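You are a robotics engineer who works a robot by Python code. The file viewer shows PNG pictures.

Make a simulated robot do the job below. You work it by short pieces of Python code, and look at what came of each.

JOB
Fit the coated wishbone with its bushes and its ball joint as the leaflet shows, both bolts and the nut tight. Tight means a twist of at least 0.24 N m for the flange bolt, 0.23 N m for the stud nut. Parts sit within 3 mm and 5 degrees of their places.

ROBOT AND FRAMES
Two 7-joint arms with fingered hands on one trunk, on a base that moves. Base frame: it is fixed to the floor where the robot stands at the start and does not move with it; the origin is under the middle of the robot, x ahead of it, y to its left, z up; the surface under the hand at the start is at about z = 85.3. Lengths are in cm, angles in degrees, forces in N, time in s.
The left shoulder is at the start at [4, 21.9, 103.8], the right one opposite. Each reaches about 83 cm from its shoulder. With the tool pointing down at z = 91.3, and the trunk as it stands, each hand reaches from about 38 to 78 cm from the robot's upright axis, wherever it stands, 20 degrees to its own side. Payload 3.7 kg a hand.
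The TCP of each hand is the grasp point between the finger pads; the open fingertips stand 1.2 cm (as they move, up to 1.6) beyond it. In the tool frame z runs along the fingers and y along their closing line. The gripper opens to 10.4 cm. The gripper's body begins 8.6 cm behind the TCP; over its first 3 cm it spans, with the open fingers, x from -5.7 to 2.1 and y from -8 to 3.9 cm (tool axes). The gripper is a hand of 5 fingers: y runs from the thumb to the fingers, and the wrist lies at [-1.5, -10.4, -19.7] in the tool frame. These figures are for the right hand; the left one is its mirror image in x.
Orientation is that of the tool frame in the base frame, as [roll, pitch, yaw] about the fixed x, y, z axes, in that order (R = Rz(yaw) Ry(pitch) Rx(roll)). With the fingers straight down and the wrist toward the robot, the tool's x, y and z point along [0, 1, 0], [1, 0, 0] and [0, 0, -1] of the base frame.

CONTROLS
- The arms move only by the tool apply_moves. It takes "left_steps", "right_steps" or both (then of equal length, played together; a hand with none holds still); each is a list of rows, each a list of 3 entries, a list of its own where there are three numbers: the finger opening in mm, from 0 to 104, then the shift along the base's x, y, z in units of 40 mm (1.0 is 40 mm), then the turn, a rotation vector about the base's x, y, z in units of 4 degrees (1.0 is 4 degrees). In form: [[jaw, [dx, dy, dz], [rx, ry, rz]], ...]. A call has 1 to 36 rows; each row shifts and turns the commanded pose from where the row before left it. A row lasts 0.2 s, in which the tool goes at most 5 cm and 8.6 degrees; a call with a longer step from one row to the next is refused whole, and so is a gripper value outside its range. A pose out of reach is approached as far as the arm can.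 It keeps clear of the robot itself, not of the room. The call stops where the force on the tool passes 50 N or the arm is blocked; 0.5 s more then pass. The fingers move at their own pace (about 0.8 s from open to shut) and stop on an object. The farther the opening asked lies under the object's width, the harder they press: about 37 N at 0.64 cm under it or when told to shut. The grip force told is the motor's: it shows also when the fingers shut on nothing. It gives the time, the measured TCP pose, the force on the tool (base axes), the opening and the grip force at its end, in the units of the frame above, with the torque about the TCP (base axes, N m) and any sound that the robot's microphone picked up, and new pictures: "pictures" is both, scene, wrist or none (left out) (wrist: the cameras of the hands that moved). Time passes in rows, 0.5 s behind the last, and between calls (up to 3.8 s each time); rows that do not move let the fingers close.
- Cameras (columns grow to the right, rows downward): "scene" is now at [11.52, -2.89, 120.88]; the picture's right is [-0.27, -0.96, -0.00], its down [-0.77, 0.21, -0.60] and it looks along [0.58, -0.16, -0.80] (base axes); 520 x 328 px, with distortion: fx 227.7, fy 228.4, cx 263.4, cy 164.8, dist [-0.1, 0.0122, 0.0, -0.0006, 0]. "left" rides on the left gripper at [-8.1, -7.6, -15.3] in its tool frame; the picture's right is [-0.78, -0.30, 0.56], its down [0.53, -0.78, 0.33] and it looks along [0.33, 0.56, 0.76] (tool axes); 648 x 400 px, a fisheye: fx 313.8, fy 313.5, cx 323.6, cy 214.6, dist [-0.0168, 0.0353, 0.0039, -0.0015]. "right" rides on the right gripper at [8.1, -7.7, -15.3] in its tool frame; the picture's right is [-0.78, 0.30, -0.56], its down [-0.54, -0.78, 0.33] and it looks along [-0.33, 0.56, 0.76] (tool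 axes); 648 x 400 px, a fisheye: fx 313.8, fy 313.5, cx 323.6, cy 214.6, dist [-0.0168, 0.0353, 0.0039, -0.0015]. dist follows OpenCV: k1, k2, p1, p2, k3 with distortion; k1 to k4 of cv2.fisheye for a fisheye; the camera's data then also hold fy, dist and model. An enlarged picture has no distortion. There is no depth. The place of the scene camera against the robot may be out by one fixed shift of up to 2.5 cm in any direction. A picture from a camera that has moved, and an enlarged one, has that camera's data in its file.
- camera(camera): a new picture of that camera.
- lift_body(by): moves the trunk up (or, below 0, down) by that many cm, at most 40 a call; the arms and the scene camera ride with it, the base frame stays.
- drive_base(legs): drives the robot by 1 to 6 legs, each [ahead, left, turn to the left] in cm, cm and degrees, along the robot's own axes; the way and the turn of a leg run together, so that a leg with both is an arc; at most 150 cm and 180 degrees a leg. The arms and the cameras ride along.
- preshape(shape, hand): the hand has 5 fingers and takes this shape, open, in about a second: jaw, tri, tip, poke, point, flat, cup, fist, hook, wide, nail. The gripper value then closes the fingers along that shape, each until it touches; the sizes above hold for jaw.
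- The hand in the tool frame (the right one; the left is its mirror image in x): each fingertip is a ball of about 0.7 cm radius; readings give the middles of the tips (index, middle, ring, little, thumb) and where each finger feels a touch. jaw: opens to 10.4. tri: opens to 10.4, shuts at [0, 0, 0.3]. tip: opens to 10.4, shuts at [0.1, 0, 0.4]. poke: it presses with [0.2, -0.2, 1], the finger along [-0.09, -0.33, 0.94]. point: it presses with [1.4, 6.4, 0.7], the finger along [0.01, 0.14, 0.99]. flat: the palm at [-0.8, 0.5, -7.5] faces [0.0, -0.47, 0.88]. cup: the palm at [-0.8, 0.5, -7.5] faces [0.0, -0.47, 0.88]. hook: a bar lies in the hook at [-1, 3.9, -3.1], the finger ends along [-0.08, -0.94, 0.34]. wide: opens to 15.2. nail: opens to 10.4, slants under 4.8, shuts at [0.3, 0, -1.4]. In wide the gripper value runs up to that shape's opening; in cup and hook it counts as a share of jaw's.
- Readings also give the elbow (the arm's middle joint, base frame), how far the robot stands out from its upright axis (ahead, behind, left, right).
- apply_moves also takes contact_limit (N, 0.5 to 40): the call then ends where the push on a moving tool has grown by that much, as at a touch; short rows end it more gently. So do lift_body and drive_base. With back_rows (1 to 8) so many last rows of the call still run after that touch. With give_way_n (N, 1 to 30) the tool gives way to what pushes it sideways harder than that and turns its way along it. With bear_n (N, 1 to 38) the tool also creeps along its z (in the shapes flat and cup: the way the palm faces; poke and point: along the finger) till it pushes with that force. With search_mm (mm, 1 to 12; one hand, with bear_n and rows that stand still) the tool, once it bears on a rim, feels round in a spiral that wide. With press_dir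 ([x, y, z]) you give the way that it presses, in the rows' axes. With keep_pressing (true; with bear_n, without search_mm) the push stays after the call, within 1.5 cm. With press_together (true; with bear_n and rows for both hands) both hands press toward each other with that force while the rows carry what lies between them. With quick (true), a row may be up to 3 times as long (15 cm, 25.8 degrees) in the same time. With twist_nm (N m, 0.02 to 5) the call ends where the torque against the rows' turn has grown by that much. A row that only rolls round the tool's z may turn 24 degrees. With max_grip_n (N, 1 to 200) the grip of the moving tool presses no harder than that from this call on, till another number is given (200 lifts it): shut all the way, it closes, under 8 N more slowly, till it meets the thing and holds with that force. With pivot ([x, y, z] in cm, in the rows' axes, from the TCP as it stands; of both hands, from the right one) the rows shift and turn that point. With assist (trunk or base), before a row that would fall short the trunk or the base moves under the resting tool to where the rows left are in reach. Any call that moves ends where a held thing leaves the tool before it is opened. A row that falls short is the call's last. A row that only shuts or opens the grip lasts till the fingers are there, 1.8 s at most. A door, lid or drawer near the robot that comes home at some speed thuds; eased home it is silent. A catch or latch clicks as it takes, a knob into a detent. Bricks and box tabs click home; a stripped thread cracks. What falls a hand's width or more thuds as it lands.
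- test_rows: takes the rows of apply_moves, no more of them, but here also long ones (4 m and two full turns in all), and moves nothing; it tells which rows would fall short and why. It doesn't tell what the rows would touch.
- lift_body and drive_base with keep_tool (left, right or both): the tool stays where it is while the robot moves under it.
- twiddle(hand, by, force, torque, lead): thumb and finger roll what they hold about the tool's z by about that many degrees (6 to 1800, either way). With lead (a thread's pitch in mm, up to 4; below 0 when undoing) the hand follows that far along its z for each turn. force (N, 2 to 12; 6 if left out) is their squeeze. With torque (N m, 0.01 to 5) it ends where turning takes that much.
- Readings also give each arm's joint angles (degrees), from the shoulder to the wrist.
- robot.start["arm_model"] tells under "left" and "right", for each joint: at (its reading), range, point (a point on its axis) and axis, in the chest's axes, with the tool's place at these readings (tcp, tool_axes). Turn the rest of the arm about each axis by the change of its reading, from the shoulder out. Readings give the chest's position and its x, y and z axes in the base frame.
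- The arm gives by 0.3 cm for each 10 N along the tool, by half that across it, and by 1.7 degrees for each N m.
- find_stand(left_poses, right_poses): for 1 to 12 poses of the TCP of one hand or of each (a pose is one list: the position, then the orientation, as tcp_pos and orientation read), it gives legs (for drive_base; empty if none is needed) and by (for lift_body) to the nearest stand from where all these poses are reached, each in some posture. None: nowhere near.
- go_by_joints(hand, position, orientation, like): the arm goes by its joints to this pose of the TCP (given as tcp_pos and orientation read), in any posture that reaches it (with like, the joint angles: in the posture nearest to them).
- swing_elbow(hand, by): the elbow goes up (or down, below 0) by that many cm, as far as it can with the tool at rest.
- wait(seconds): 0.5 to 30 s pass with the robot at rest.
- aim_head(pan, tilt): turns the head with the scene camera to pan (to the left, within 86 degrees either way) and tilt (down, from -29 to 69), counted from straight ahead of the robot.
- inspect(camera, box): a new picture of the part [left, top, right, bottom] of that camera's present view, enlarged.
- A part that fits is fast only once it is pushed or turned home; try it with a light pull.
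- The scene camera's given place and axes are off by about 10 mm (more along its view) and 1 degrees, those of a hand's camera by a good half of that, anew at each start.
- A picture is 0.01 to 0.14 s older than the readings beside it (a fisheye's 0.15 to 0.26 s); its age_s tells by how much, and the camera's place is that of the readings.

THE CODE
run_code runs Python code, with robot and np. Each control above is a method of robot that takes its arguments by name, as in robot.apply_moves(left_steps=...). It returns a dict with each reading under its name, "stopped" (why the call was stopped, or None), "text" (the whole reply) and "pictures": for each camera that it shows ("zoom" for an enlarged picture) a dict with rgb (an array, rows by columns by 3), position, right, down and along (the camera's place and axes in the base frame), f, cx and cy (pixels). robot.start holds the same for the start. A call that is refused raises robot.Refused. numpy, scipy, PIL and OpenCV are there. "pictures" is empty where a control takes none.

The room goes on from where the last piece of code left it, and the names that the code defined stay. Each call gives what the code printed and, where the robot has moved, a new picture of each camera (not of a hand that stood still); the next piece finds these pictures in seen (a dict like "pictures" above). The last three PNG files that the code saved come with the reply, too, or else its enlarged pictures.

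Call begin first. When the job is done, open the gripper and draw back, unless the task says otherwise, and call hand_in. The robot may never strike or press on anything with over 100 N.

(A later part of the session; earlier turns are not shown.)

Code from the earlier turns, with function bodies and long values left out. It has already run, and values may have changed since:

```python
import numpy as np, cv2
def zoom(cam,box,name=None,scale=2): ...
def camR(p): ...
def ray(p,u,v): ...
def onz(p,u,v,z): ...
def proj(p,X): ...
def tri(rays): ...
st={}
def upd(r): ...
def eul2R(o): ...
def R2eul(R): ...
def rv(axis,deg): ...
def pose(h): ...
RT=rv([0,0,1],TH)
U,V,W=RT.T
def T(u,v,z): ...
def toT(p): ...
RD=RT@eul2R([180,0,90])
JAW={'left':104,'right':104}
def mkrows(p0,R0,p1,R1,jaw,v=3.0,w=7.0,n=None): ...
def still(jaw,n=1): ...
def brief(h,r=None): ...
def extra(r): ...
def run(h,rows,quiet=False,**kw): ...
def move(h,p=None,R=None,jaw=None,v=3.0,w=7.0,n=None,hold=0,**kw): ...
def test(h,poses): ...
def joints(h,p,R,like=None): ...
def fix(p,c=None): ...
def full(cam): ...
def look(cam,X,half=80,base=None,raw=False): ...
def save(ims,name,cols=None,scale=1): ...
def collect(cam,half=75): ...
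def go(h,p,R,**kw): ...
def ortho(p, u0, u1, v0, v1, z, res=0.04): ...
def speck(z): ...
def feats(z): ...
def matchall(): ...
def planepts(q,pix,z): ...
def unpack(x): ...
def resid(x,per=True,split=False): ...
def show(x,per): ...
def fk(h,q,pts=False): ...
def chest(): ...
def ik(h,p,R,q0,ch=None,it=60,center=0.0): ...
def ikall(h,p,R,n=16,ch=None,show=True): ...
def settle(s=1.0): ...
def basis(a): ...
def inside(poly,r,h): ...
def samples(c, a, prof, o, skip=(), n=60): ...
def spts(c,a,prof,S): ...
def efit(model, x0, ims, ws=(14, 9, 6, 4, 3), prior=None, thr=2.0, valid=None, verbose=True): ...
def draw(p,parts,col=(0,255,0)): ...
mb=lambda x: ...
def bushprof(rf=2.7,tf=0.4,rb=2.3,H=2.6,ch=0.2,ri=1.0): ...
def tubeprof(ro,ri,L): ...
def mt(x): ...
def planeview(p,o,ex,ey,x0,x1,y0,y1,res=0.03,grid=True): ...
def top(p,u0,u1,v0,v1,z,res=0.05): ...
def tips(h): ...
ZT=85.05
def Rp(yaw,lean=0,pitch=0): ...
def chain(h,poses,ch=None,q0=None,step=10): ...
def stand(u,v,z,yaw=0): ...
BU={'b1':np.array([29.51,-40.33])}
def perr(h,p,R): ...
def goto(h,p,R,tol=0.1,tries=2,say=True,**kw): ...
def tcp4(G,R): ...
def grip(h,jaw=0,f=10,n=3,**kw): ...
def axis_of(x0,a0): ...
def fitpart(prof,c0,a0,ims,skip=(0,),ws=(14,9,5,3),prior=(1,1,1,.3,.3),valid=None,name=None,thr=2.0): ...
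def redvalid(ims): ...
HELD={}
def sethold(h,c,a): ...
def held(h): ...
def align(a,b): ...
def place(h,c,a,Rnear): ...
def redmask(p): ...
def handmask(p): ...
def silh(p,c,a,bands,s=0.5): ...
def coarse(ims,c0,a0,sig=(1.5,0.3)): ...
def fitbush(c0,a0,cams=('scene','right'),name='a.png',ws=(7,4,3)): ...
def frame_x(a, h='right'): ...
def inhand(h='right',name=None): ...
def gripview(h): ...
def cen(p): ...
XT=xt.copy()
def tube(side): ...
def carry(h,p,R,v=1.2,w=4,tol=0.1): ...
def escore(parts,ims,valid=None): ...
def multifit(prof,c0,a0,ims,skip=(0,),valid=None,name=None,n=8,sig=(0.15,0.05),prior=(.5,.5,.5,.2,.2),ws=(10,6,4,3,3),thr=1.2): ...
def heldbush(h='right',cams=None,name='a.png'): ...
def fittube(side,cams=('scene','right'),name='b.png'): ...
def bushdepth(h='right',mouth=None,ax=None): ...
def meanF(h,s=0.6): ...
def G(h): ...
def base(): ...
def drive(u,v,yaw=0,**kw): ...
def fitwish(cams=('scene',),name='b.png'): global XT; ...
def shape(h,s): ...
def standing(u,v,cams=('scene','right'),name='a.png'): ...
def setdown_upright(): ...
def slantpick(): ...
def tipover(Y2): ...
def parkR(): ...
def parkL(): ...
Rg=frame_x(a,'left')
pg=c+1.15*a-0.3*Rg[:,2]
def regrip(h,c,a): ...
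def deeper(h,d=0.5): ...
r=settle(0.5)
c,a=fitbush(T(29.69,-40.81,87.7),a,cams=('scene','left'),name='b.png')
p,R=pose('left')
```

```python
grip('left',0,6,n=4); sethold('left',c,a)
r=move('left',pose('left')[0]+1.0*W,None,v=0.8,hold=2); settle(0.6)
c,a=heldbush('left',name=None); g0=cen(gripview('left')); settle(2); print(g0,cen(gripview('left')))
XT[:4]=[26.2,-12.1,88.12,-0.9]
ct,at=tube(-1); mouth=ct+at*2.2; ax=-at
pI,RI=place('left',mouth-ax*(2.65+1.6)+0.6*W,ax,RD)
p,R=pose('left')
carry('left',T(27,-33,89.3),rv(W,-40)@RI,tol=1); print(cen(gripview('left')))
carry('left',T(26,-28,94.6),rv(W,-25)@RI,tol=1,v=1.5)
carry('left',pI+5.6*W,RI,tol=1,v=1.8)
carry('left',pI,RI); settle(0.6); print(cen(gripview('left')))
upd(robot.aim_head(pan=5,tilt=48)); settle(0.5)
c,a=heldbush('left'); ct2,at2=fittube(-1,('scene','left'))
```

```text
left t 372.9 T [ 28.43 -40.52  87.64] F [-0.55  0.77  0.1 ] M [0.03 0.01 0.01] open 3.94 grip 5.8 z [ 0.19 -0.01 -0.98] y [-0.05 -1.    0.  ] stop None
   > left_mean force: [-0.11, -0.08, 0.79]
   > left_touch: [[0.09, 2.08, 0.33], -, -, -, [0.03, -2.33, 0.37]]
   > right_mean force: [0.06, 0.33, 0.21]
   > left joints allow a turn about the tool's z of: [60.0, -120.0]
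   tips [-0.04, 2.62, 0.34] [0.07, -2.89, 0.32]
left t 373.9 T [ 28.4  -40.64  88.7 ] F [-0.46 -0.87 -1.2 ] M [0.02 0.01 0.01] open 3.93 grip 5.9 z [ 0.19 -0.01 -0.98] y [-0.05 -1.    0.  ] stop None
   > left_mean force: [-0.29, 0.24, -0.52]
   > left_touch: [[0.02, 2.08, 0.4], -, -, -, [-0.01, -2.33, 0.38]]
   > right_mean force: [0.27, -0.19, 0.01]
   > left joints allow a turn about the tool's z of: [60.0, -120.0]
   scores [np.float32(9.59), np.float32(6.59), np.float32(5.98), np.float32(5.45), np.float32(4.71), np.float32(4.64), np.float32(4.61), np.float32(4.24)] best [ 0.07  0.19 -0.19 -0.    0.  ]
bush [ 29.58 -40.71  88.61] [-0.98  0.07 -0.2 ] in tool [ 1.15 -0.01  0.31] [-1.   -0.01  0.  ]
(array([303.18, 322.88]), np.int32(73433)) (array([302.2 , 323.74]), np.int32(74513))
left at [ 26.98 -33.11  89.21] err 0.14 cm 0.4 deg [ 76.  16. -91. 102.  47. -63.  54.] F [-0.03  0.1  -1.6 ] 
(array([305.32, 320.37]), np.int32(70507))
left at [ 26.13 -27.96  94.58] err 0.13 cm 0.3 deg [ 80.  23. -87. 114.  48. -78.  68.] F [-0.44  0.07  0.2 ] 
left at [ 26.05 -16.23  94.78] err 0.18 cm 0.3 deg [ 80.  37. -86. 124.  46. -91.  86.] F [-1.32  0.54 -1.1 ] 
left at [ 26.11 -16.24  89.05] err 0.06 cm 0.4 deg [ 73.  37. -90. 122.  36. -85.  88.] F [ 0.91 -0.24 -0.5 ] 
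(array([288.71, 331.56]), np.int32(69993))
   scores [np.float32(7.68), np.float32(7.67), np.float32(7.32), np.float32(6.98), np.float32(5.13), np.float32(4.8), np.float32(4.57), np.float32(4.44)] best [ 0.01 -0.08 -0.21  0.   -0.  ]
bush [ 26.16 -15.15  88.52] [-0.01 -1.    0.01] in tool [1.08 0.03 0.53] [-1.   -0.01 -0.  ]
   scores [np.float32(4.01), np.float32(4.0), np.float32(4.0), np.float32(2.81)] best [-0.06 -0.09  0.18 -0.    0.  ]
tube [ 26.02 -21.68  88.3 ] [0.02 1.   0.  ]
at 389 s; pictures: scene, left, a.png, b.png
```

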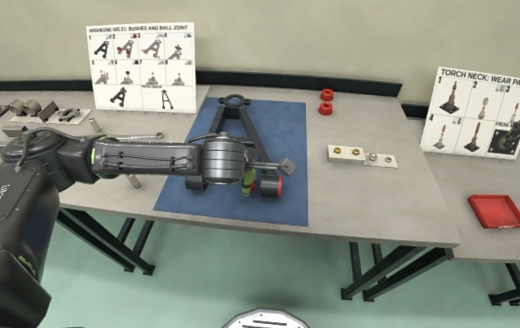

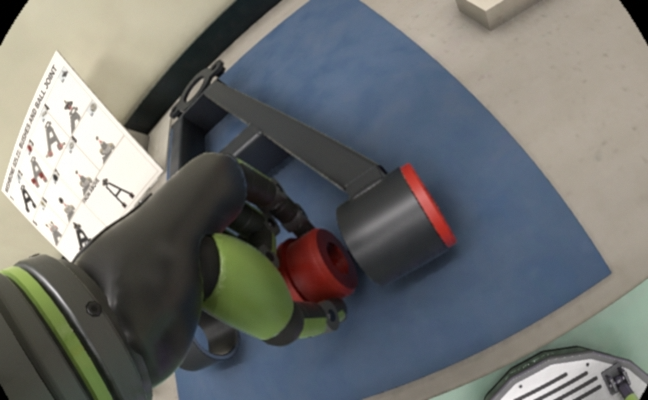

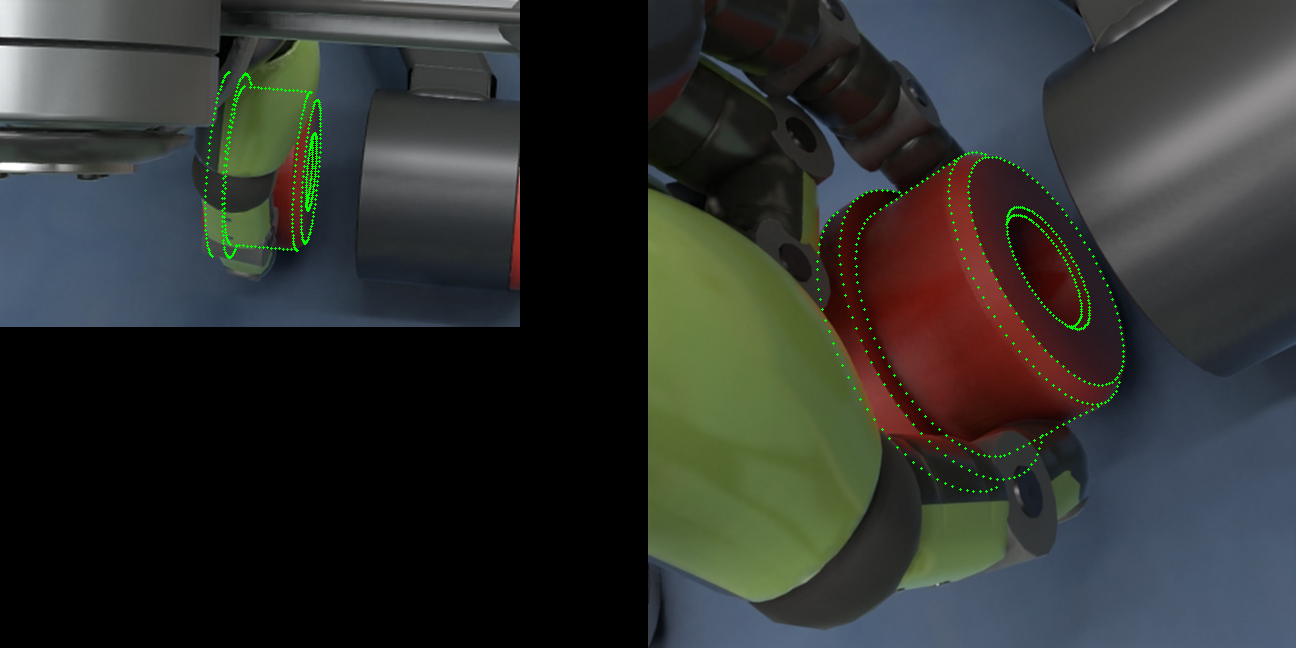

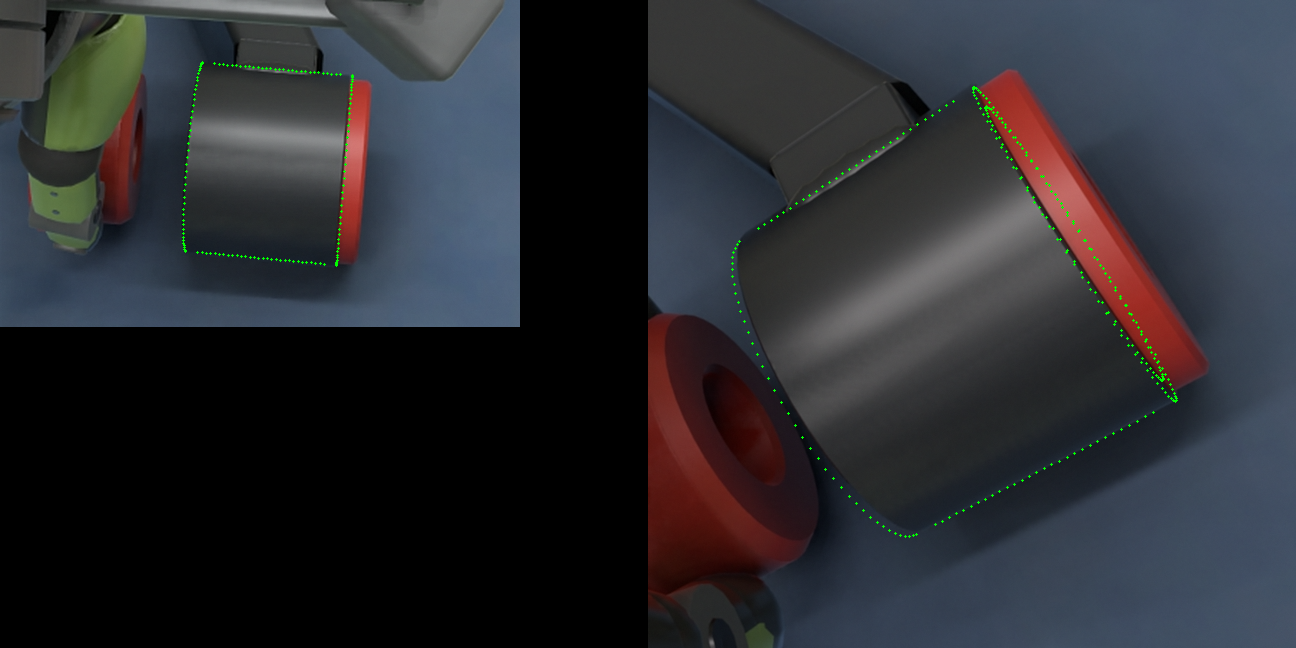

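```python
HELD['left']=(np.array([1.13,0.0,0.37]),HELD['left'][1])
mouth=T(26.08,-21.6,88.12)+at*2.2
def startin(h,mouth,ax):
    pI,RI=place(h,mouth-ax*(2.65+0.4),ax,pose(h)[1])
    carry(h,pI,RI,v=0.6,tol=0.08); bushdepth(h,mouth,ax)
    r=move(h,pose(h)[0]+ax*1.35,None,v=0.15,contact_limit=3); bushdepth(h,mouth,ax)
    r=settle(0.6); extra(r)
    save([look('scene',mouth,30),look(h,mouth,80)],'a.png')
startin('left',mouth,ax)
```

```text
left at [ 26.1  -17.3   88.54] err 0.20 cm 0.4 deg [ 72.  34. -91. 121.  35. -86.  88.] F [-0.04  0.82 -0.9 ] 
   nose depth -0.58, off axis [-0.07  0.    0.05]
left t 393.8 T [ 26.14 -18.25  88.65] F [ 0.83  1.4  -1.8 ] M [ 0.03 -0.01  0.  ] open 3.91 grip 6.2 z [ 0.01 -0.   -1.  ] y [ 1.   -0.01  0.01] stop stopped in row 8 (left hand): the force on the tool changed by as much as was asked; the commanded pose now lies on the row's line, as far along as the tool got
   > left_touch: [[0.01, 2.16, 0.36], -, -, -, [-0.01, -2.17, 0.26]]
   > left joints allow a turn about the tool's z of: [240.0, -90.0]
   > stopped in row 8 (left hand): the force on the tool changed by as much as was asked; the commanded pose now lies on the row's line, as far along as the tool got
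   nose depth 0.37, off axis [-0.02  0.    0.16]
   > left_mean force: [1.58, 1.71, -2.63]
   > left_touch: [[-0.05, 2.19, 0.41], -, -, -, [-0.05, -2.31, 0.37]]
   > right_mean force: [-0.2, -0.1, -0.14]
at 394 s; pictures: scene, left, a.png
```

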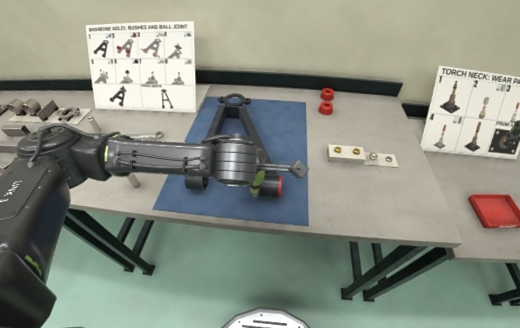

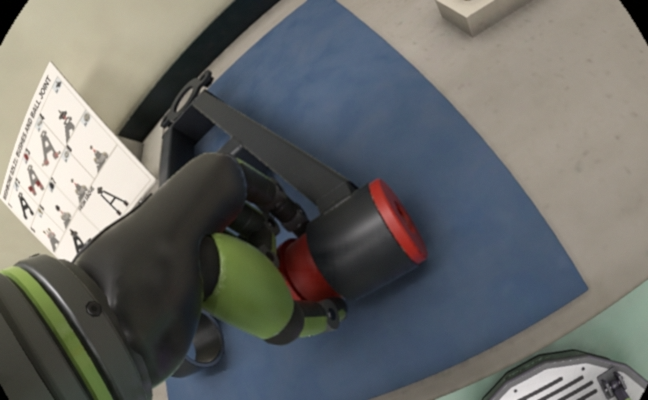

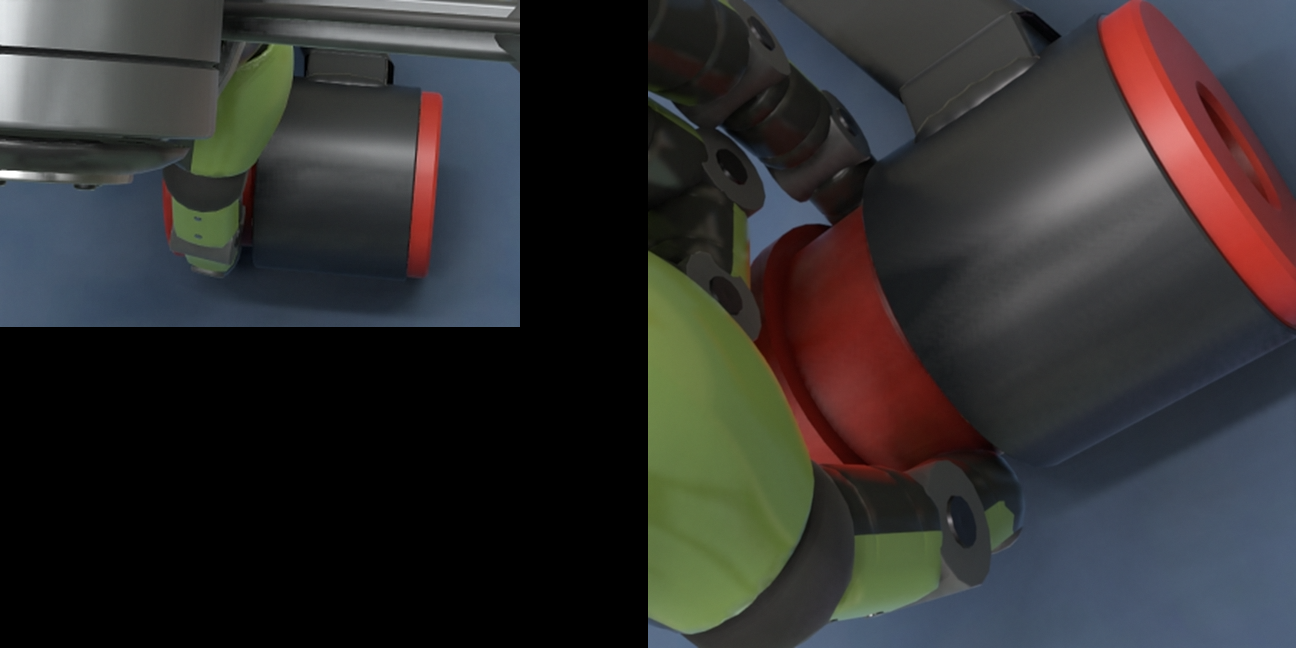

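```python
def nudge(h,d,n=1,hold=1,**kw):
    d=np.array(d,float); return run(h,[[float(JAW[h]),[float(x) for x in d/n/4],[0,0,0]] for i in range(n)]+still(JAW[h],hold),**kw)
nudge('left',-0.2*W+0.08*U,quiet=True); F,r=meanF('left'); print(toT(F)); bushdepth('left',mouth,ax)
r=nudge('left',0.45*ax,n=4,contact_limit=2.5,hold=0); F,r=meanF('left'); print(toT(F)); bushdepth('left',mouth,ax)
def letgo(h,ax):
    run(h,still(64,3),quiet=True)
    p,R=pose(h)
    move(h,p-ax*1.0+0.35*W,None,v=0.4,quiet=True); move(h,p-ax*3.2+0.35*W,None,v=0.8,hold=2); settle(0.6)
letgo('left',ax)
save([look('scene',mouth,30),look('left',mouth,80)],'a.png')
```

```text
[-0.25  0.71 -1.09]
   nose depth 0.47, off axis [ 0.07 -0.   -0.08]
left t 397.1 T [ 26.2  -18.47  88.41] F [-0.17  2.25 -0.6 ] M [-0.02  0.    0.05] open 4.03 grip 6.1 z [ 0.01 -0.   -1.  ] y [ 1.   -0.01  0.01] stop stopped in row 4 (left hand): the force on the tool changed by as much as was asked; the commanded pose now lies on the row's line, as far along as the tool got
   > left_touch: [[-0.05, 2.28, 0.41], -, -, -, [0.04, -2.36, 0.31]]
   > left joints allow a turn about the tool's z of: [240.0, -90.0]
   > stopped in row 4 (left hand): the force on the tool changed by as much as was asked; the commanded pose now lies on the row's line, as far along as the tool got
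[-0.05  2.52 -0.55]
   nose depth 0.58, off axis [ 0.06 -0.   -0.08]
left t 401.7 T [ 26.26 -15.32  88.72] F [-0.2  -0.37 -0.1 ] M [-0.    0.01 -0.02] open 6.38 grip 0.0 z [ 0.01 -0.   -1.  ] y [ 1.   -0.01  0.01] stop None
   > left_mean force: [0.2, 0.27, -0.07]
   > right_mean force: [-0.12, -0.13, 0.11]
   > left joints allow a turn about the tool's z of: [240.0, -90.0]
at 402 s; pictures: scene, left, a.png
```

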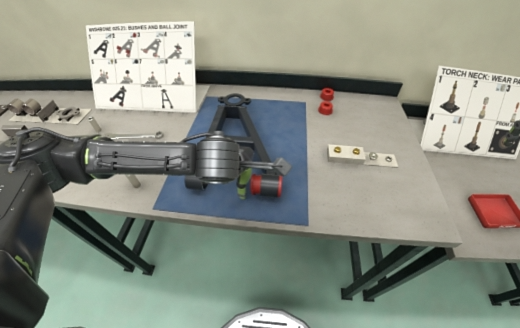

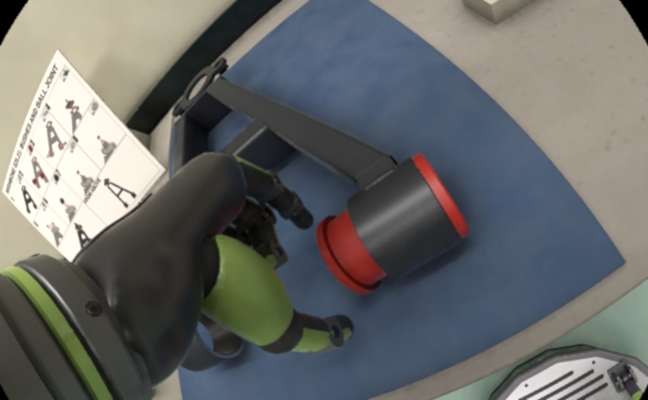

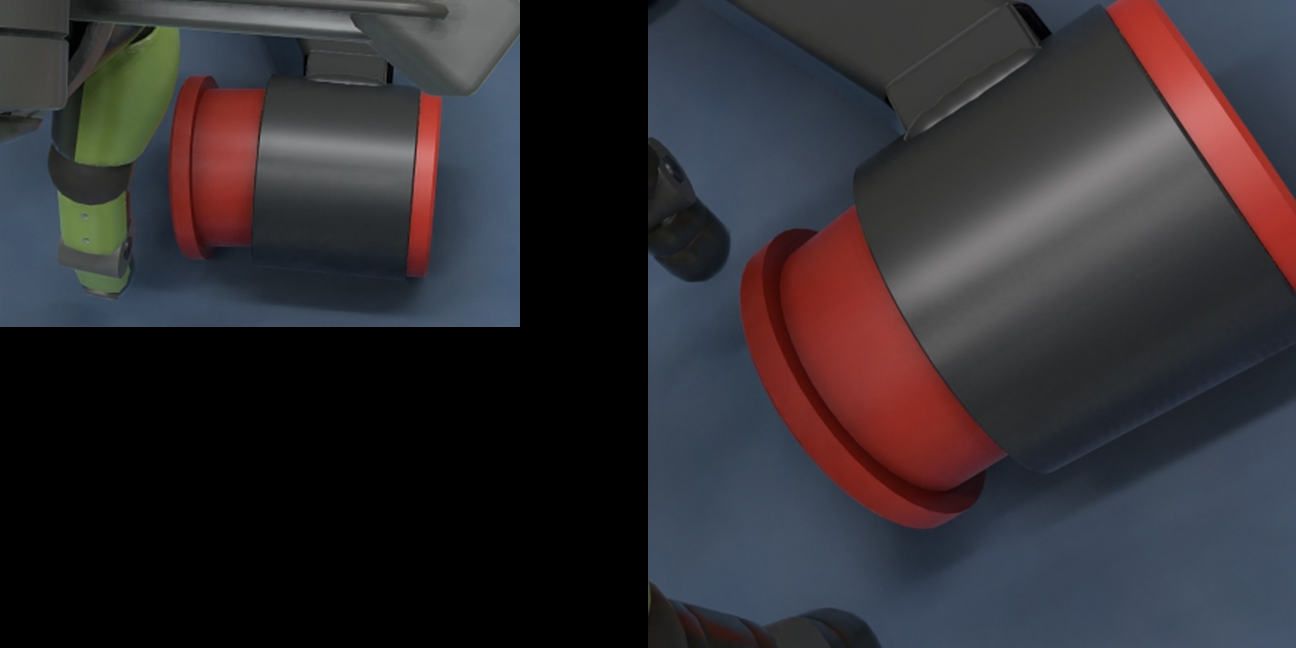

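```python
def pushhome(h,mouth,ax,lean=22,fmax=7):
    yw=np.degrees(np.arctan2(-(ax@U),ax@V)) if h=='right' else np.degrees(np.arctan2(ax@U,-(ax@V)))
    Rpu=Rp(yw,lean if h=='right' else -lean)
    goto(h,tcp4(mouth-ax*3.7,Rpu),Rpu,jaw=20,v=1)
    for k in range(7):
        r=nudge(h,ax*(2.2 if k==0 else 0.3),n=(14 if k==0 else 3),hold=1,contact_limit=3,quiet=True); s=r['stopped']; heard=[l for l in r['text'].split('\n') if 'heard' in l]
        F,r=meanF(h); heard+=[l for l in r['text'].split('\n') if 'heard' in l]; print('G from mouth %.2f'%((G(h)-mouth)@ax),'F',toT(F),s and s[:20],heard)
        if heard or F@ax<-fmax or (G(h)-mouth)@ax>-0.9: break
    nudge(h,-ax*1.5,n=2,hold=2,quiet=True); settle(0.5)
    save([look('scene',mouth,30),look(h,mouth,80)],'a.png')
mouth=T(26.12,-21.6,88.05)+at*2.2
pushhome('left',mouth,ax)
```

```text
left at [ 26.27 -15.6   88.5 ] err 0.14 cm 0.2 deg [ 66.  52. -86. 124.  35. -58.  90.] F [-0.32 -0.31 -0.3 ] 
G from mouth -2.95 F [-0.28  2.14 -0.17] stopped in row 8 (le []
G from mouth -2.91 F [-0.75  3.7  -0.07] stopped in row 4 (le []
G from mouth -2.80 F [ 0.04  3.79 -0.52] stopped in row 4 (le []
G from mouth -2.77 F [ 0.45  3.23 -0.02] stopped in row 4 (le []
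G from mouth -2.31 F [-0.07  0.02 -0.35] None []
G from mouth -2.04 F [ 0.07 -0.1   0.06] None []
G from mouth -1.70 F [ 0.22 -0.13  0.08] None []
at 420 s; pictures: scene, left, a.png
```

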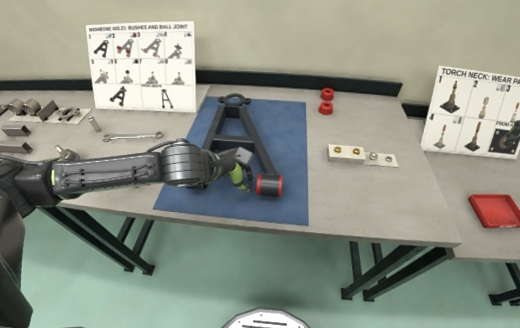

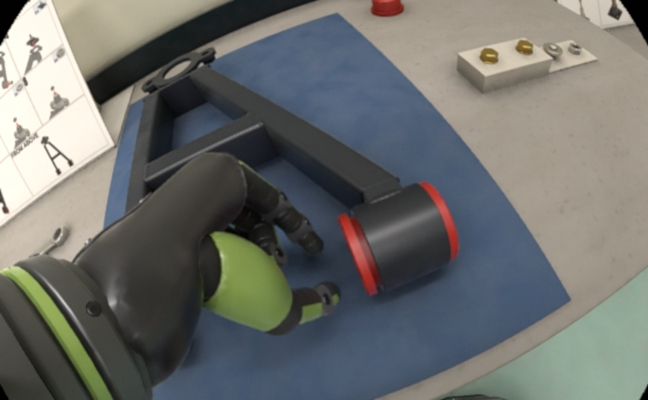

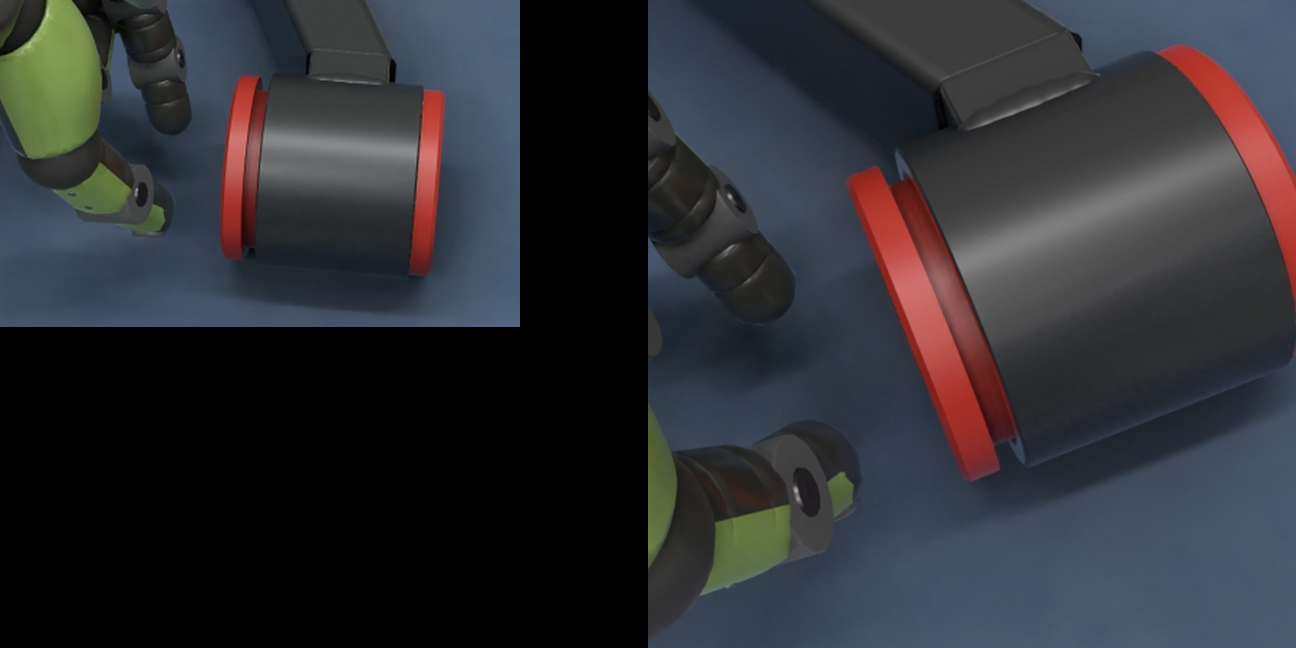

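```python
def pushmore(h,mouth,ax,first=1.6,fmax=7,n=6,stop_at=-0.7):
    for k in range(n):
        r=nudge(h,ax*(first if k==0 else 0.3),n=(max(1,int(first/0.2)) if k==0 else 3),hold=1,contact_limit=3.5,quiet=True); s=r['stopped']; heard=[l for l in r['text'].split('\n') if 'heard' in l]
        F,r=meanF(h); heard+=[l for l in r['text'].split('\n') if 'heard' in l]; print('G from mouth %.2f'%((G(h)-mouth)@ax),'F',toT(F),s and s[:20],heard)
        if heard or F@ax<-fmax or (G(h)-mouth)@ax>stop_at: break
    nudge(h,-ax*1.5,n=2,hold=2,quiet=True); settle(0.5)
    save([look('scene',mouth,30),look(h,mouth,80)],'a.png')
pushmore('left',mouth,ax)
```

```text
G from mouth -1.65 F [ 0.27  0.36 -0.33] None []
G from mouth -1.34 F [-0.02  0.36  0.05] None []
G from mouth -1.11 F [ 0.12  2.38 -0.11] stopped in row 4 (le []
G from mouth -1.22 F [-0.41  3.74  0.58] stopped in row 4 (le ['heard: snap']
at 430 s; pictures: scene, left, a.png
```

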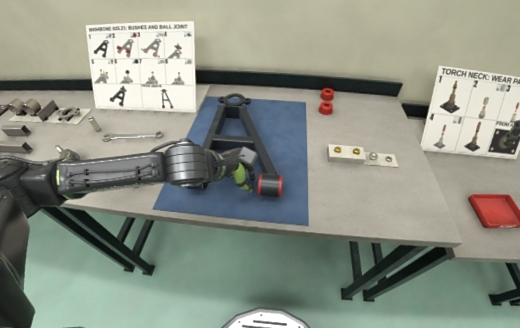

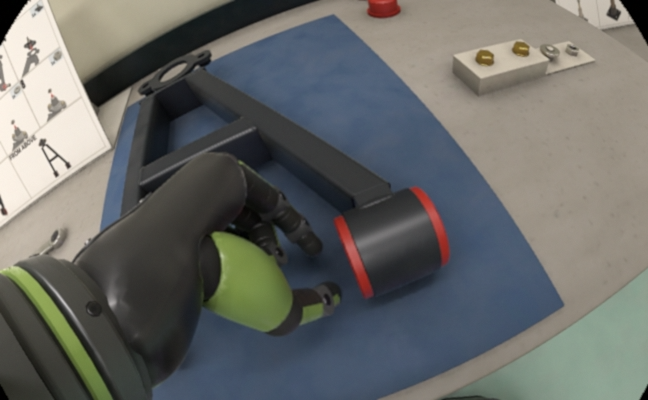

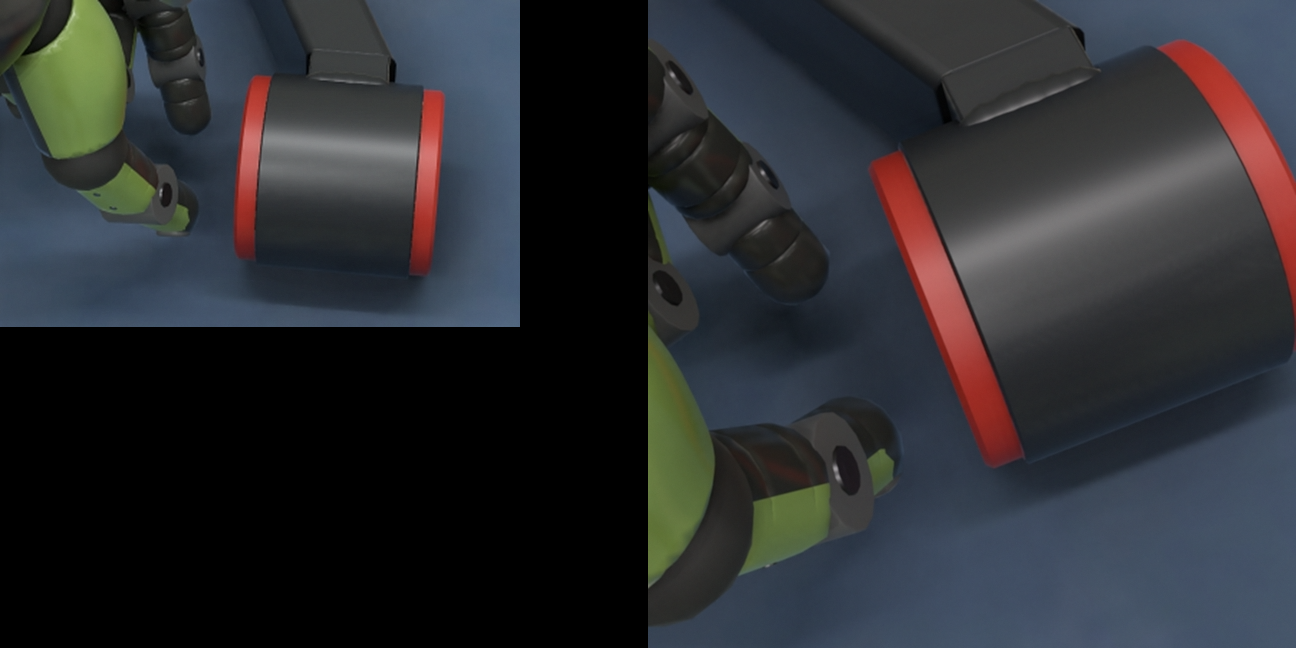

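```python
goto('left',pose('left')[0]+10*W,RD,tries=0); goto('left',T(20,6,108),RD,tries=0)
goto('right',T(30,-44,104),RD,tries=0)
shape('right','tri')
drive(-5,-25)
goto('right',T(58,-44,100),Rp(20),jaw=62,tries=0)
upd(robot.aim_head(pan=-8,tilt=35)); settle(0.8)
z1=look('scene',T(72,-38,88),50); z2=look('right',T(72,-38,88),110)
save([z1,z2],'a.png')
```

```text
left at [ 26.27 -16.71  98.33] err 0.04 cm 0.5 deg [ 84.  36. -82. 124.  51. -94.  84.] F [ 0.43  0.65 -1.2 ] 
left at [ 20.06   6.06 108.1 ] err 0.13 cm 0.1 deg [ 89.  84. -66. 134.  78. -83.  49.] F [ 0.29 -0.96  0.  ] 
right at [ 29.96 -43.96 103.96] err 0.07 cm 0.2 deg [ 80.  52. -65. 120.  59. -91.  62.] F [-0.29 -0.4  -0.7 ] 
base (array([ -5.14, -25.06]), -0.1999999999999993) None
right at [ 57.97 -43.98 100.11] err 0.11 cm 0.4 deg [ 78.  39. -67.  79.  66. -68.  18.] F [ 0.11 -0.7   0.2 ]
at 443 s; pictures: scene, right, left, a.png
```

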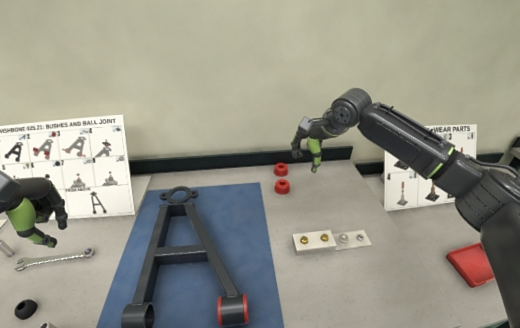

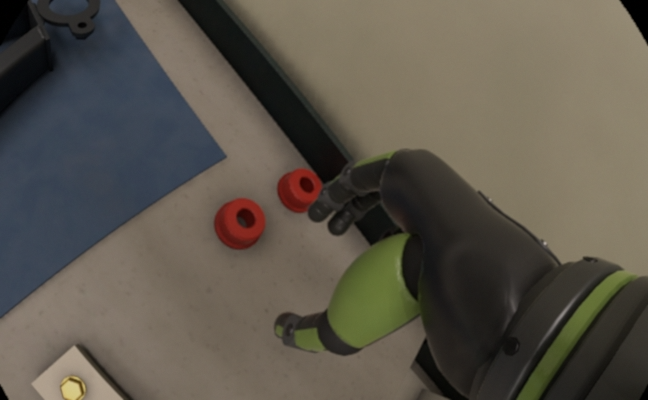

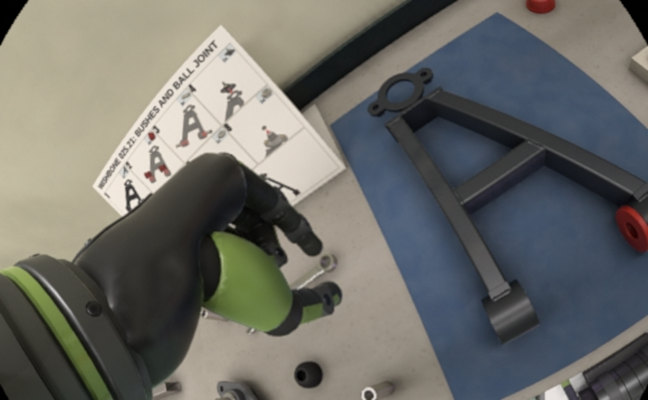

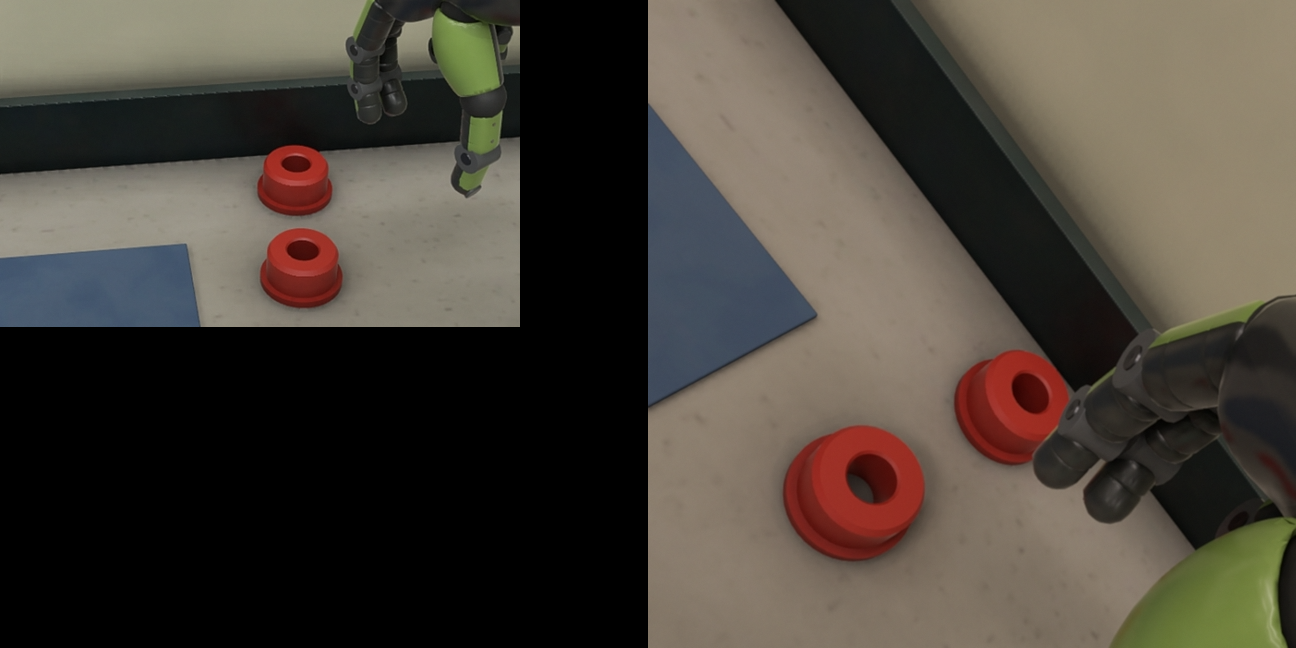

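```python
for px in [(200,162),(450,143)]: print('rail foot',toT(onz(z1,*px,ZT)))
for px in [(900-648,160),(1160-648,505)]: print('rail foot',toT(onz(z2,*px,ZT)))
uf=toT(onz(z1,200,162,ZT))[0]; o,d=ray(z1,200,95); o=toT(o); d=toT(d); print('top',o+d*(uf-o[0])/d[0])
def fetch(uv,R):
    goto('right',T(*uv,93),R,jaw=62); settle(0.6)
    uv=standing(*uv,name='b.png')
    goto('right',T(*uv,90),R)
    r=move('right',T(*uv,ZT+1.95),R,v=0.4,contact_limit=3,hold=1)
    if r['stopped']: raise RuntimeError('touch')
    grip('right',0,8,n=4); sethold('right',T(*uv,ZT),W)
    r=move('right',pose('right')[0]+1.6*W,None,v=0.8,hold=2,quiet=True); settle(0.6)
    return heldbush()
c,a=fetch(BU['b3'],Rp(25))
```

```text
rail foot [ 77.22 -34.4   85.05]
rail foot [ 77.1  -53.67  85.05]
rail foot [ 77.7  -27.32  85.05]
rail foot [ 77.2  -49.83  85.05]
top [ 77.22 -34.4   91.04]
right at [ 63.47 -39.33  92.92] err 0.17 cm 0.3 deg [ 75.  24. -68.  56.  67. -58.   4.] F [-0.43 -0.65 -0.7 ] 
   scores [np.float32(13.99), np.float32(13.99), np.float32(13.99), np.float32(13.99), np.float32(11.72)] best [-0.14 -0.04  0.11  0.    0.  ]
standing [ 63.37 -39.26  85.16]
right at [ 63.23 -39.21  90.13] err 0.20 cm 0.6 deg [ 72.  23. -68.  55.  66. -56.   4.] F [-0.15 -0.88  0.5 ] 
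right t 450.9 T [ 63.48 -39.07  86.71] F [-0.55 -0.59  0.3 ] M [-0.05  0.02  0.02] open 6.19 grip 0.1 z [-0.  0. -1.] y [ 0.91  0.42 -0.  ] stop None
   > right joints allow a turn about the tool's z of: [80.0, -30.0]
right t 453.0 T [ 63.48 -39.09  86.71] F [ 0.4  -0.61 -0.1 ] M [ 0.05 -0.05  0.  ] open 4.01 grip 7.7 z [-0.  0. -1.] y [ 0.91  0.42 -0.  ] stop None
   > left_mean force: [0.03, -0.31, 0.13]
   > right_mean force: [-0.03, 0.21, 0.25]
   > right_touch: [[0.63, 2.06, 0.39], [-0.73, 2.11, 0.36], -, -, [-0.13, -2.35, 0.29]]
   > right joints allow a turn about the tool's z of: [80.0, -30.0]
   tips [0.79, 2.6, 0.42] [-0.03, -2.73, 0.28]
   scores [np.float32(10.79), np.float32(10.78), np.float32(10.78), np.float32(10.78), np.float32(10.78), np.float32(7.96), np.float32(7.12), np.float32(4.69)] best [-0.04 -0.02 -0.23 -0.01 -0.01]
bush [ 63.36 -39.36  86.56] [ 0.01 -0.01  1.  ] in tool [-0.13 -0.21  1.89] [-0.01  0.   -1.  ]
at 455 s; pictures: scene, right, b.png, a.png
```

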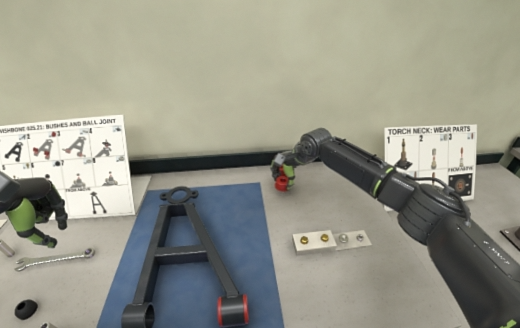

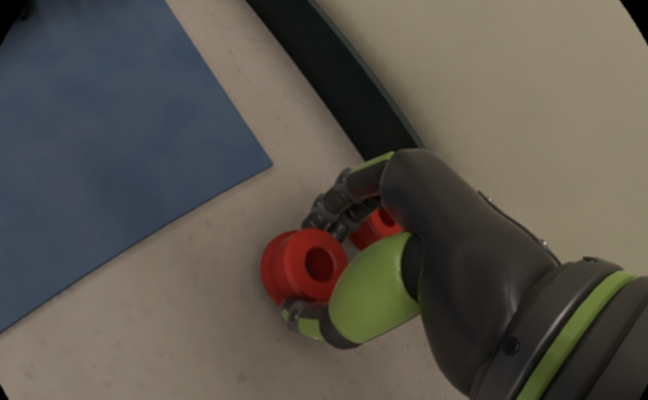

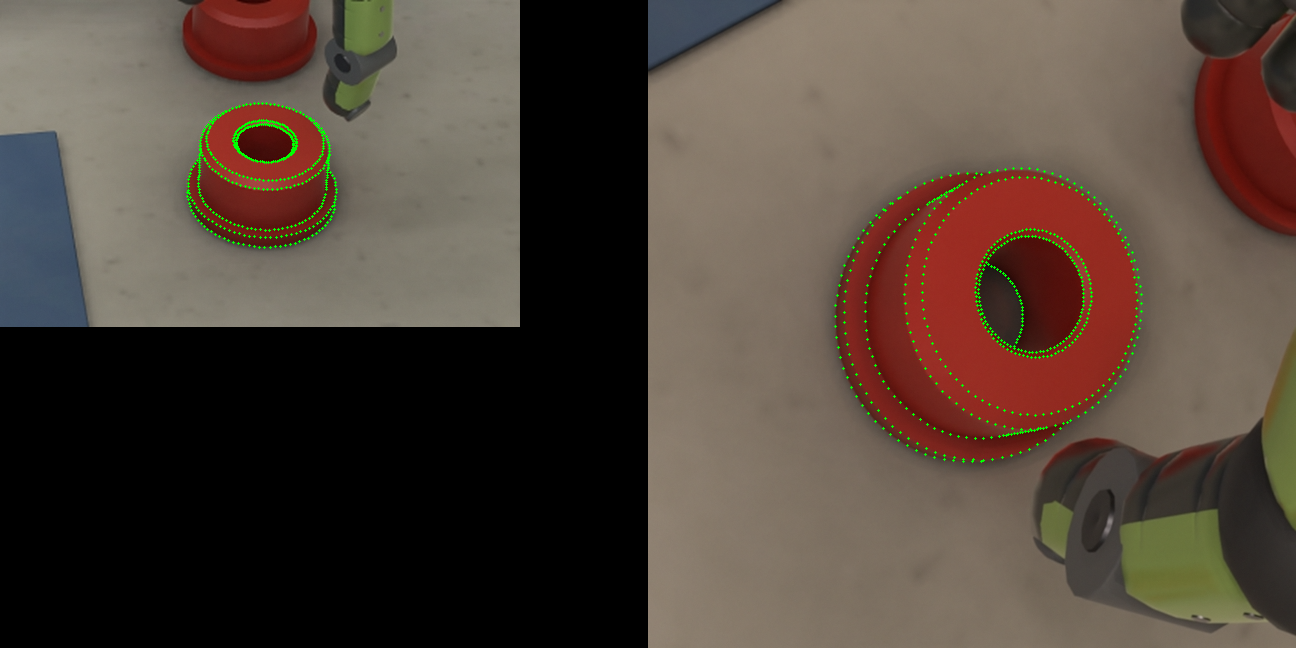

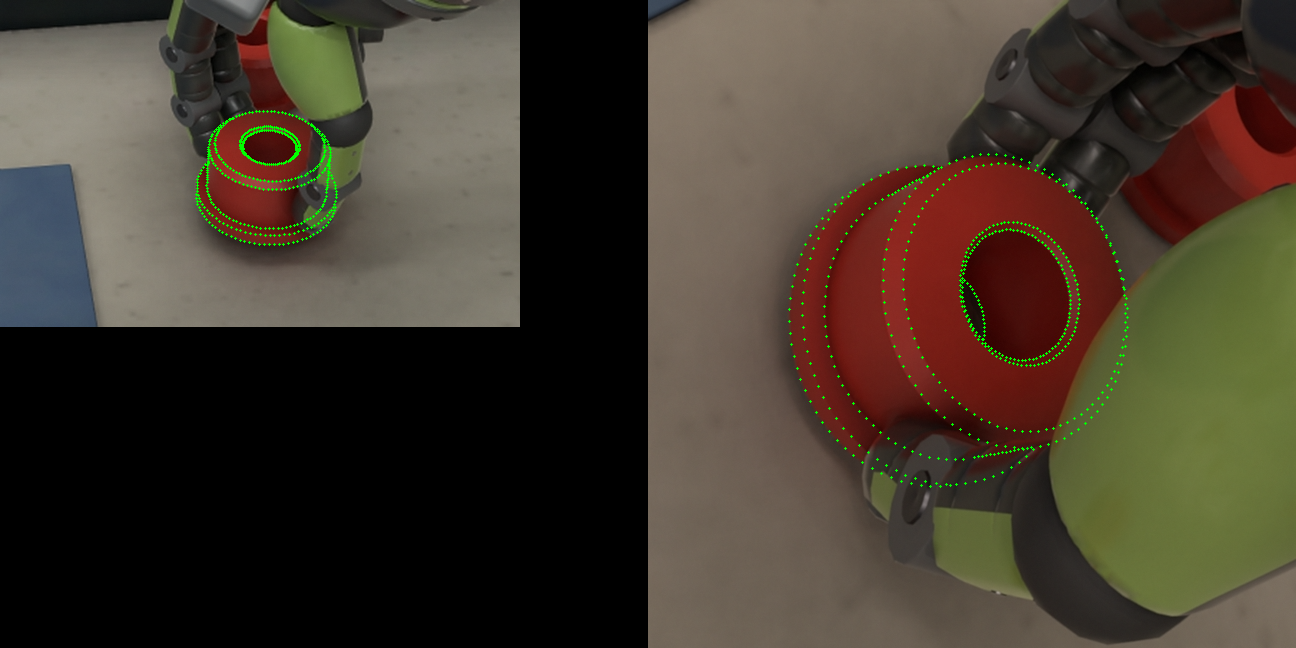

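```python
def setdown_at(uv,Rn):
    pS,RS=place('right',T(*uv,ZT+0.6),W,Rn)
    carry('right',pS+0.8*W,RS,v=1.5,tol=1); carry('right',pS,RS,v=1.5,tol=0.3)
    r=move('right',pS-0.9*W,RS,v=0.15,contact_limit=2,quiet=True); print('flange at',toT(held('right')[0]))
    run('right',still(64,3),quiet=True)
    goto('right',pose('right')[0]+7*W,RS,tries=0)
setdown_at((52,-43),Rp(10))
goto('right',T(52,-45,100),Rp(30),tries=0)
drive(-1,-27,20)
R4=Rp(70,-15)
test('right',[(T(66,-42,100),R4),(T(*BU['b4'],93),R4),(T(*BU['b4'],87),R4)])
chain('right',[(T(66,-42,100),R4),(T(*BU['b4'],93),R4),(T(*BU['b4'],87),R4)])
```

```text
right at [ 51.93 -42.87  88.43] err 0.27 cm 0.2 deg [ 64.  44. -71.  96.  46. -64.  45.] F [0.96 0.29 0.1 ] 
right at [ 52.2  -42.77  87.64] err 0.12 cm 0.2 deg [ 63.  43. -72.  95.  46. -63.  45.] F [-0.77 -0.55 -0.4 ] 
flange at [ 52.07 -43.09  85.06]
right at [ 52.07 -42.85  93.72] err 0.28 cm 0.3 deg [ 69.  44. -68.  98.  51. -70.  42.] F [0.05 0.54 0.2 ] 
right at [ 52.13 -45.17  99.99] err 0.21 cm 0.4 deg [ 75.  48. -65.  93.  73. -68.  12.] F [ 0.57  0.18 -0.2 ] 
base (array([ -1.02, -25.71]), 20.0) None
every row is in reach
right fingertips at the last pose, as now bent (base frame): [[59.4, -56.5, 86.4], [60.7, -57.5, 86.9], [58.0, -61.2, 93.1], [58.7, -61.9, 94.0], [55.3, -63.3, 86.7]]
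   [ 71.  64. -60.  82.  91. -64. -41.] err 0.0 margin 51 (50) elbow [ 34. -66. 114.] wrist [ 59. -51. 119.]
   [ 69.  49. -60.  57.  91. -60. -56.] err 0.0 margin 55 (54) elbow [ 38. -59. 111.] wrist [ 66. -49. 112.]
   [ 63.  46. -57.  53.  91. -54. -61.] err 0.0 margin 51 (51) elbow [ 38. -58. 108.] wrist [ 66. -49. 106.]
at 465 s; pictures: scene, right, left
```

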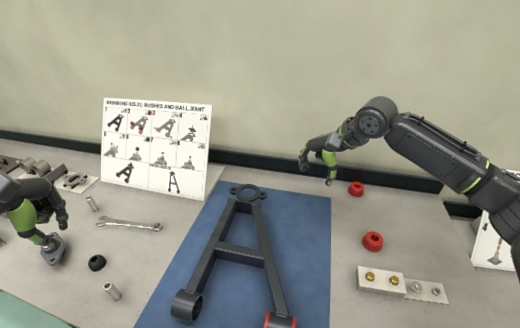

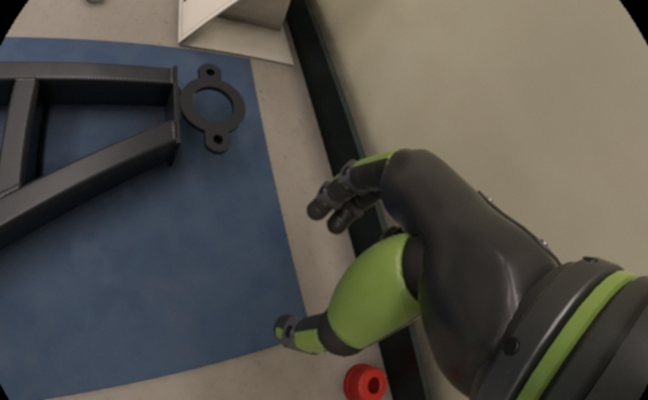

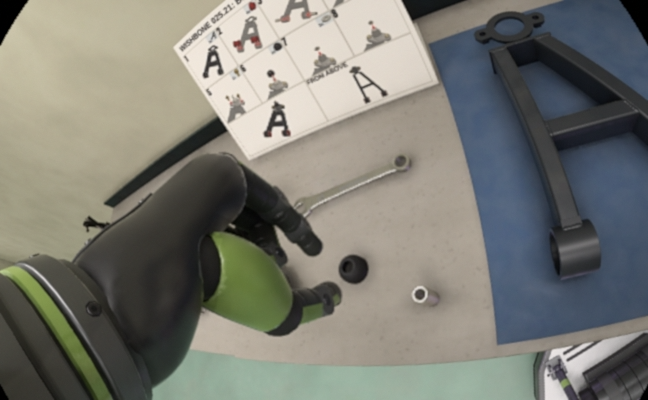

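```python
upd(robot.aim_head(pan=-28,tilt=35))
goto('right',T(69,-40,99),R4,jaw=60,tries=0)
goto('right',T(71.5,-40.5,94),R4); settle(0.6)
uv=standing(*BU['b4'],name='b.png')
Gp=T(*uv,ZT+1.55)
goto('right',tcp4(Gp+4*W,R4),R4,contact_limit=4)
r=move('right',tcp4(Gp,R4),R4,v=0.3,contact_limit=3,hold=1)
print(tips('right')@RT)
save([look('scene',Gp,35),look('right',Gp,110)],'a.png')
```

```text
right at [ 69.06 -40.03  98.94] err 0.09 cm 0.3 deg [ 71.  56. -58.  73.  88. -64. -44.] F [ 0.01  0.32 -0.1 ] 
right at [ 71.42 -40.47  94.05] err 0.10 cm 0.1 deg [ 68.  52. -59.  63.  90. -60. -52.] F [0.83 0.36 0.4 ] 
   scores [np.float32(10.67), np.float32(10.67), np.float32(10.66), np.float32(10.66), np.float32(9.15)] best [-0.18  0.02  0.13  0.    0.  ]
standing [ 72.59 -40.59  85.18]
right at [ 72.59 -40.41  90.82] err 0.20 cm 0.1 deg [ 66.  49. -58.  57.  90. -57. -57.] F [0.46 0.56 0.4 ] 
right t 477.8 T [ 72.43 -40.51  86.88] F [-0.36  0.83  0.3 ] M [-0.02  0.04 -0.03] open 5.99 grip 0.1 z [ 0.25 -0.09 -0.96] y [0.34 0.94 0.  ] stop None
   > right joints allow a turn about the tool's z of: [170.0, -30.0]
[[ 73.   -36.74  86.18]
 [ 74.6  -37.36  86.72]
 [ 73.04 -41.42  92.86]
 [ 73.83 -41.87  93.81]
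 [ 71.17 -44.07  86.56]]
at 478 s; pictures: scene, right, b.png, a.png
```

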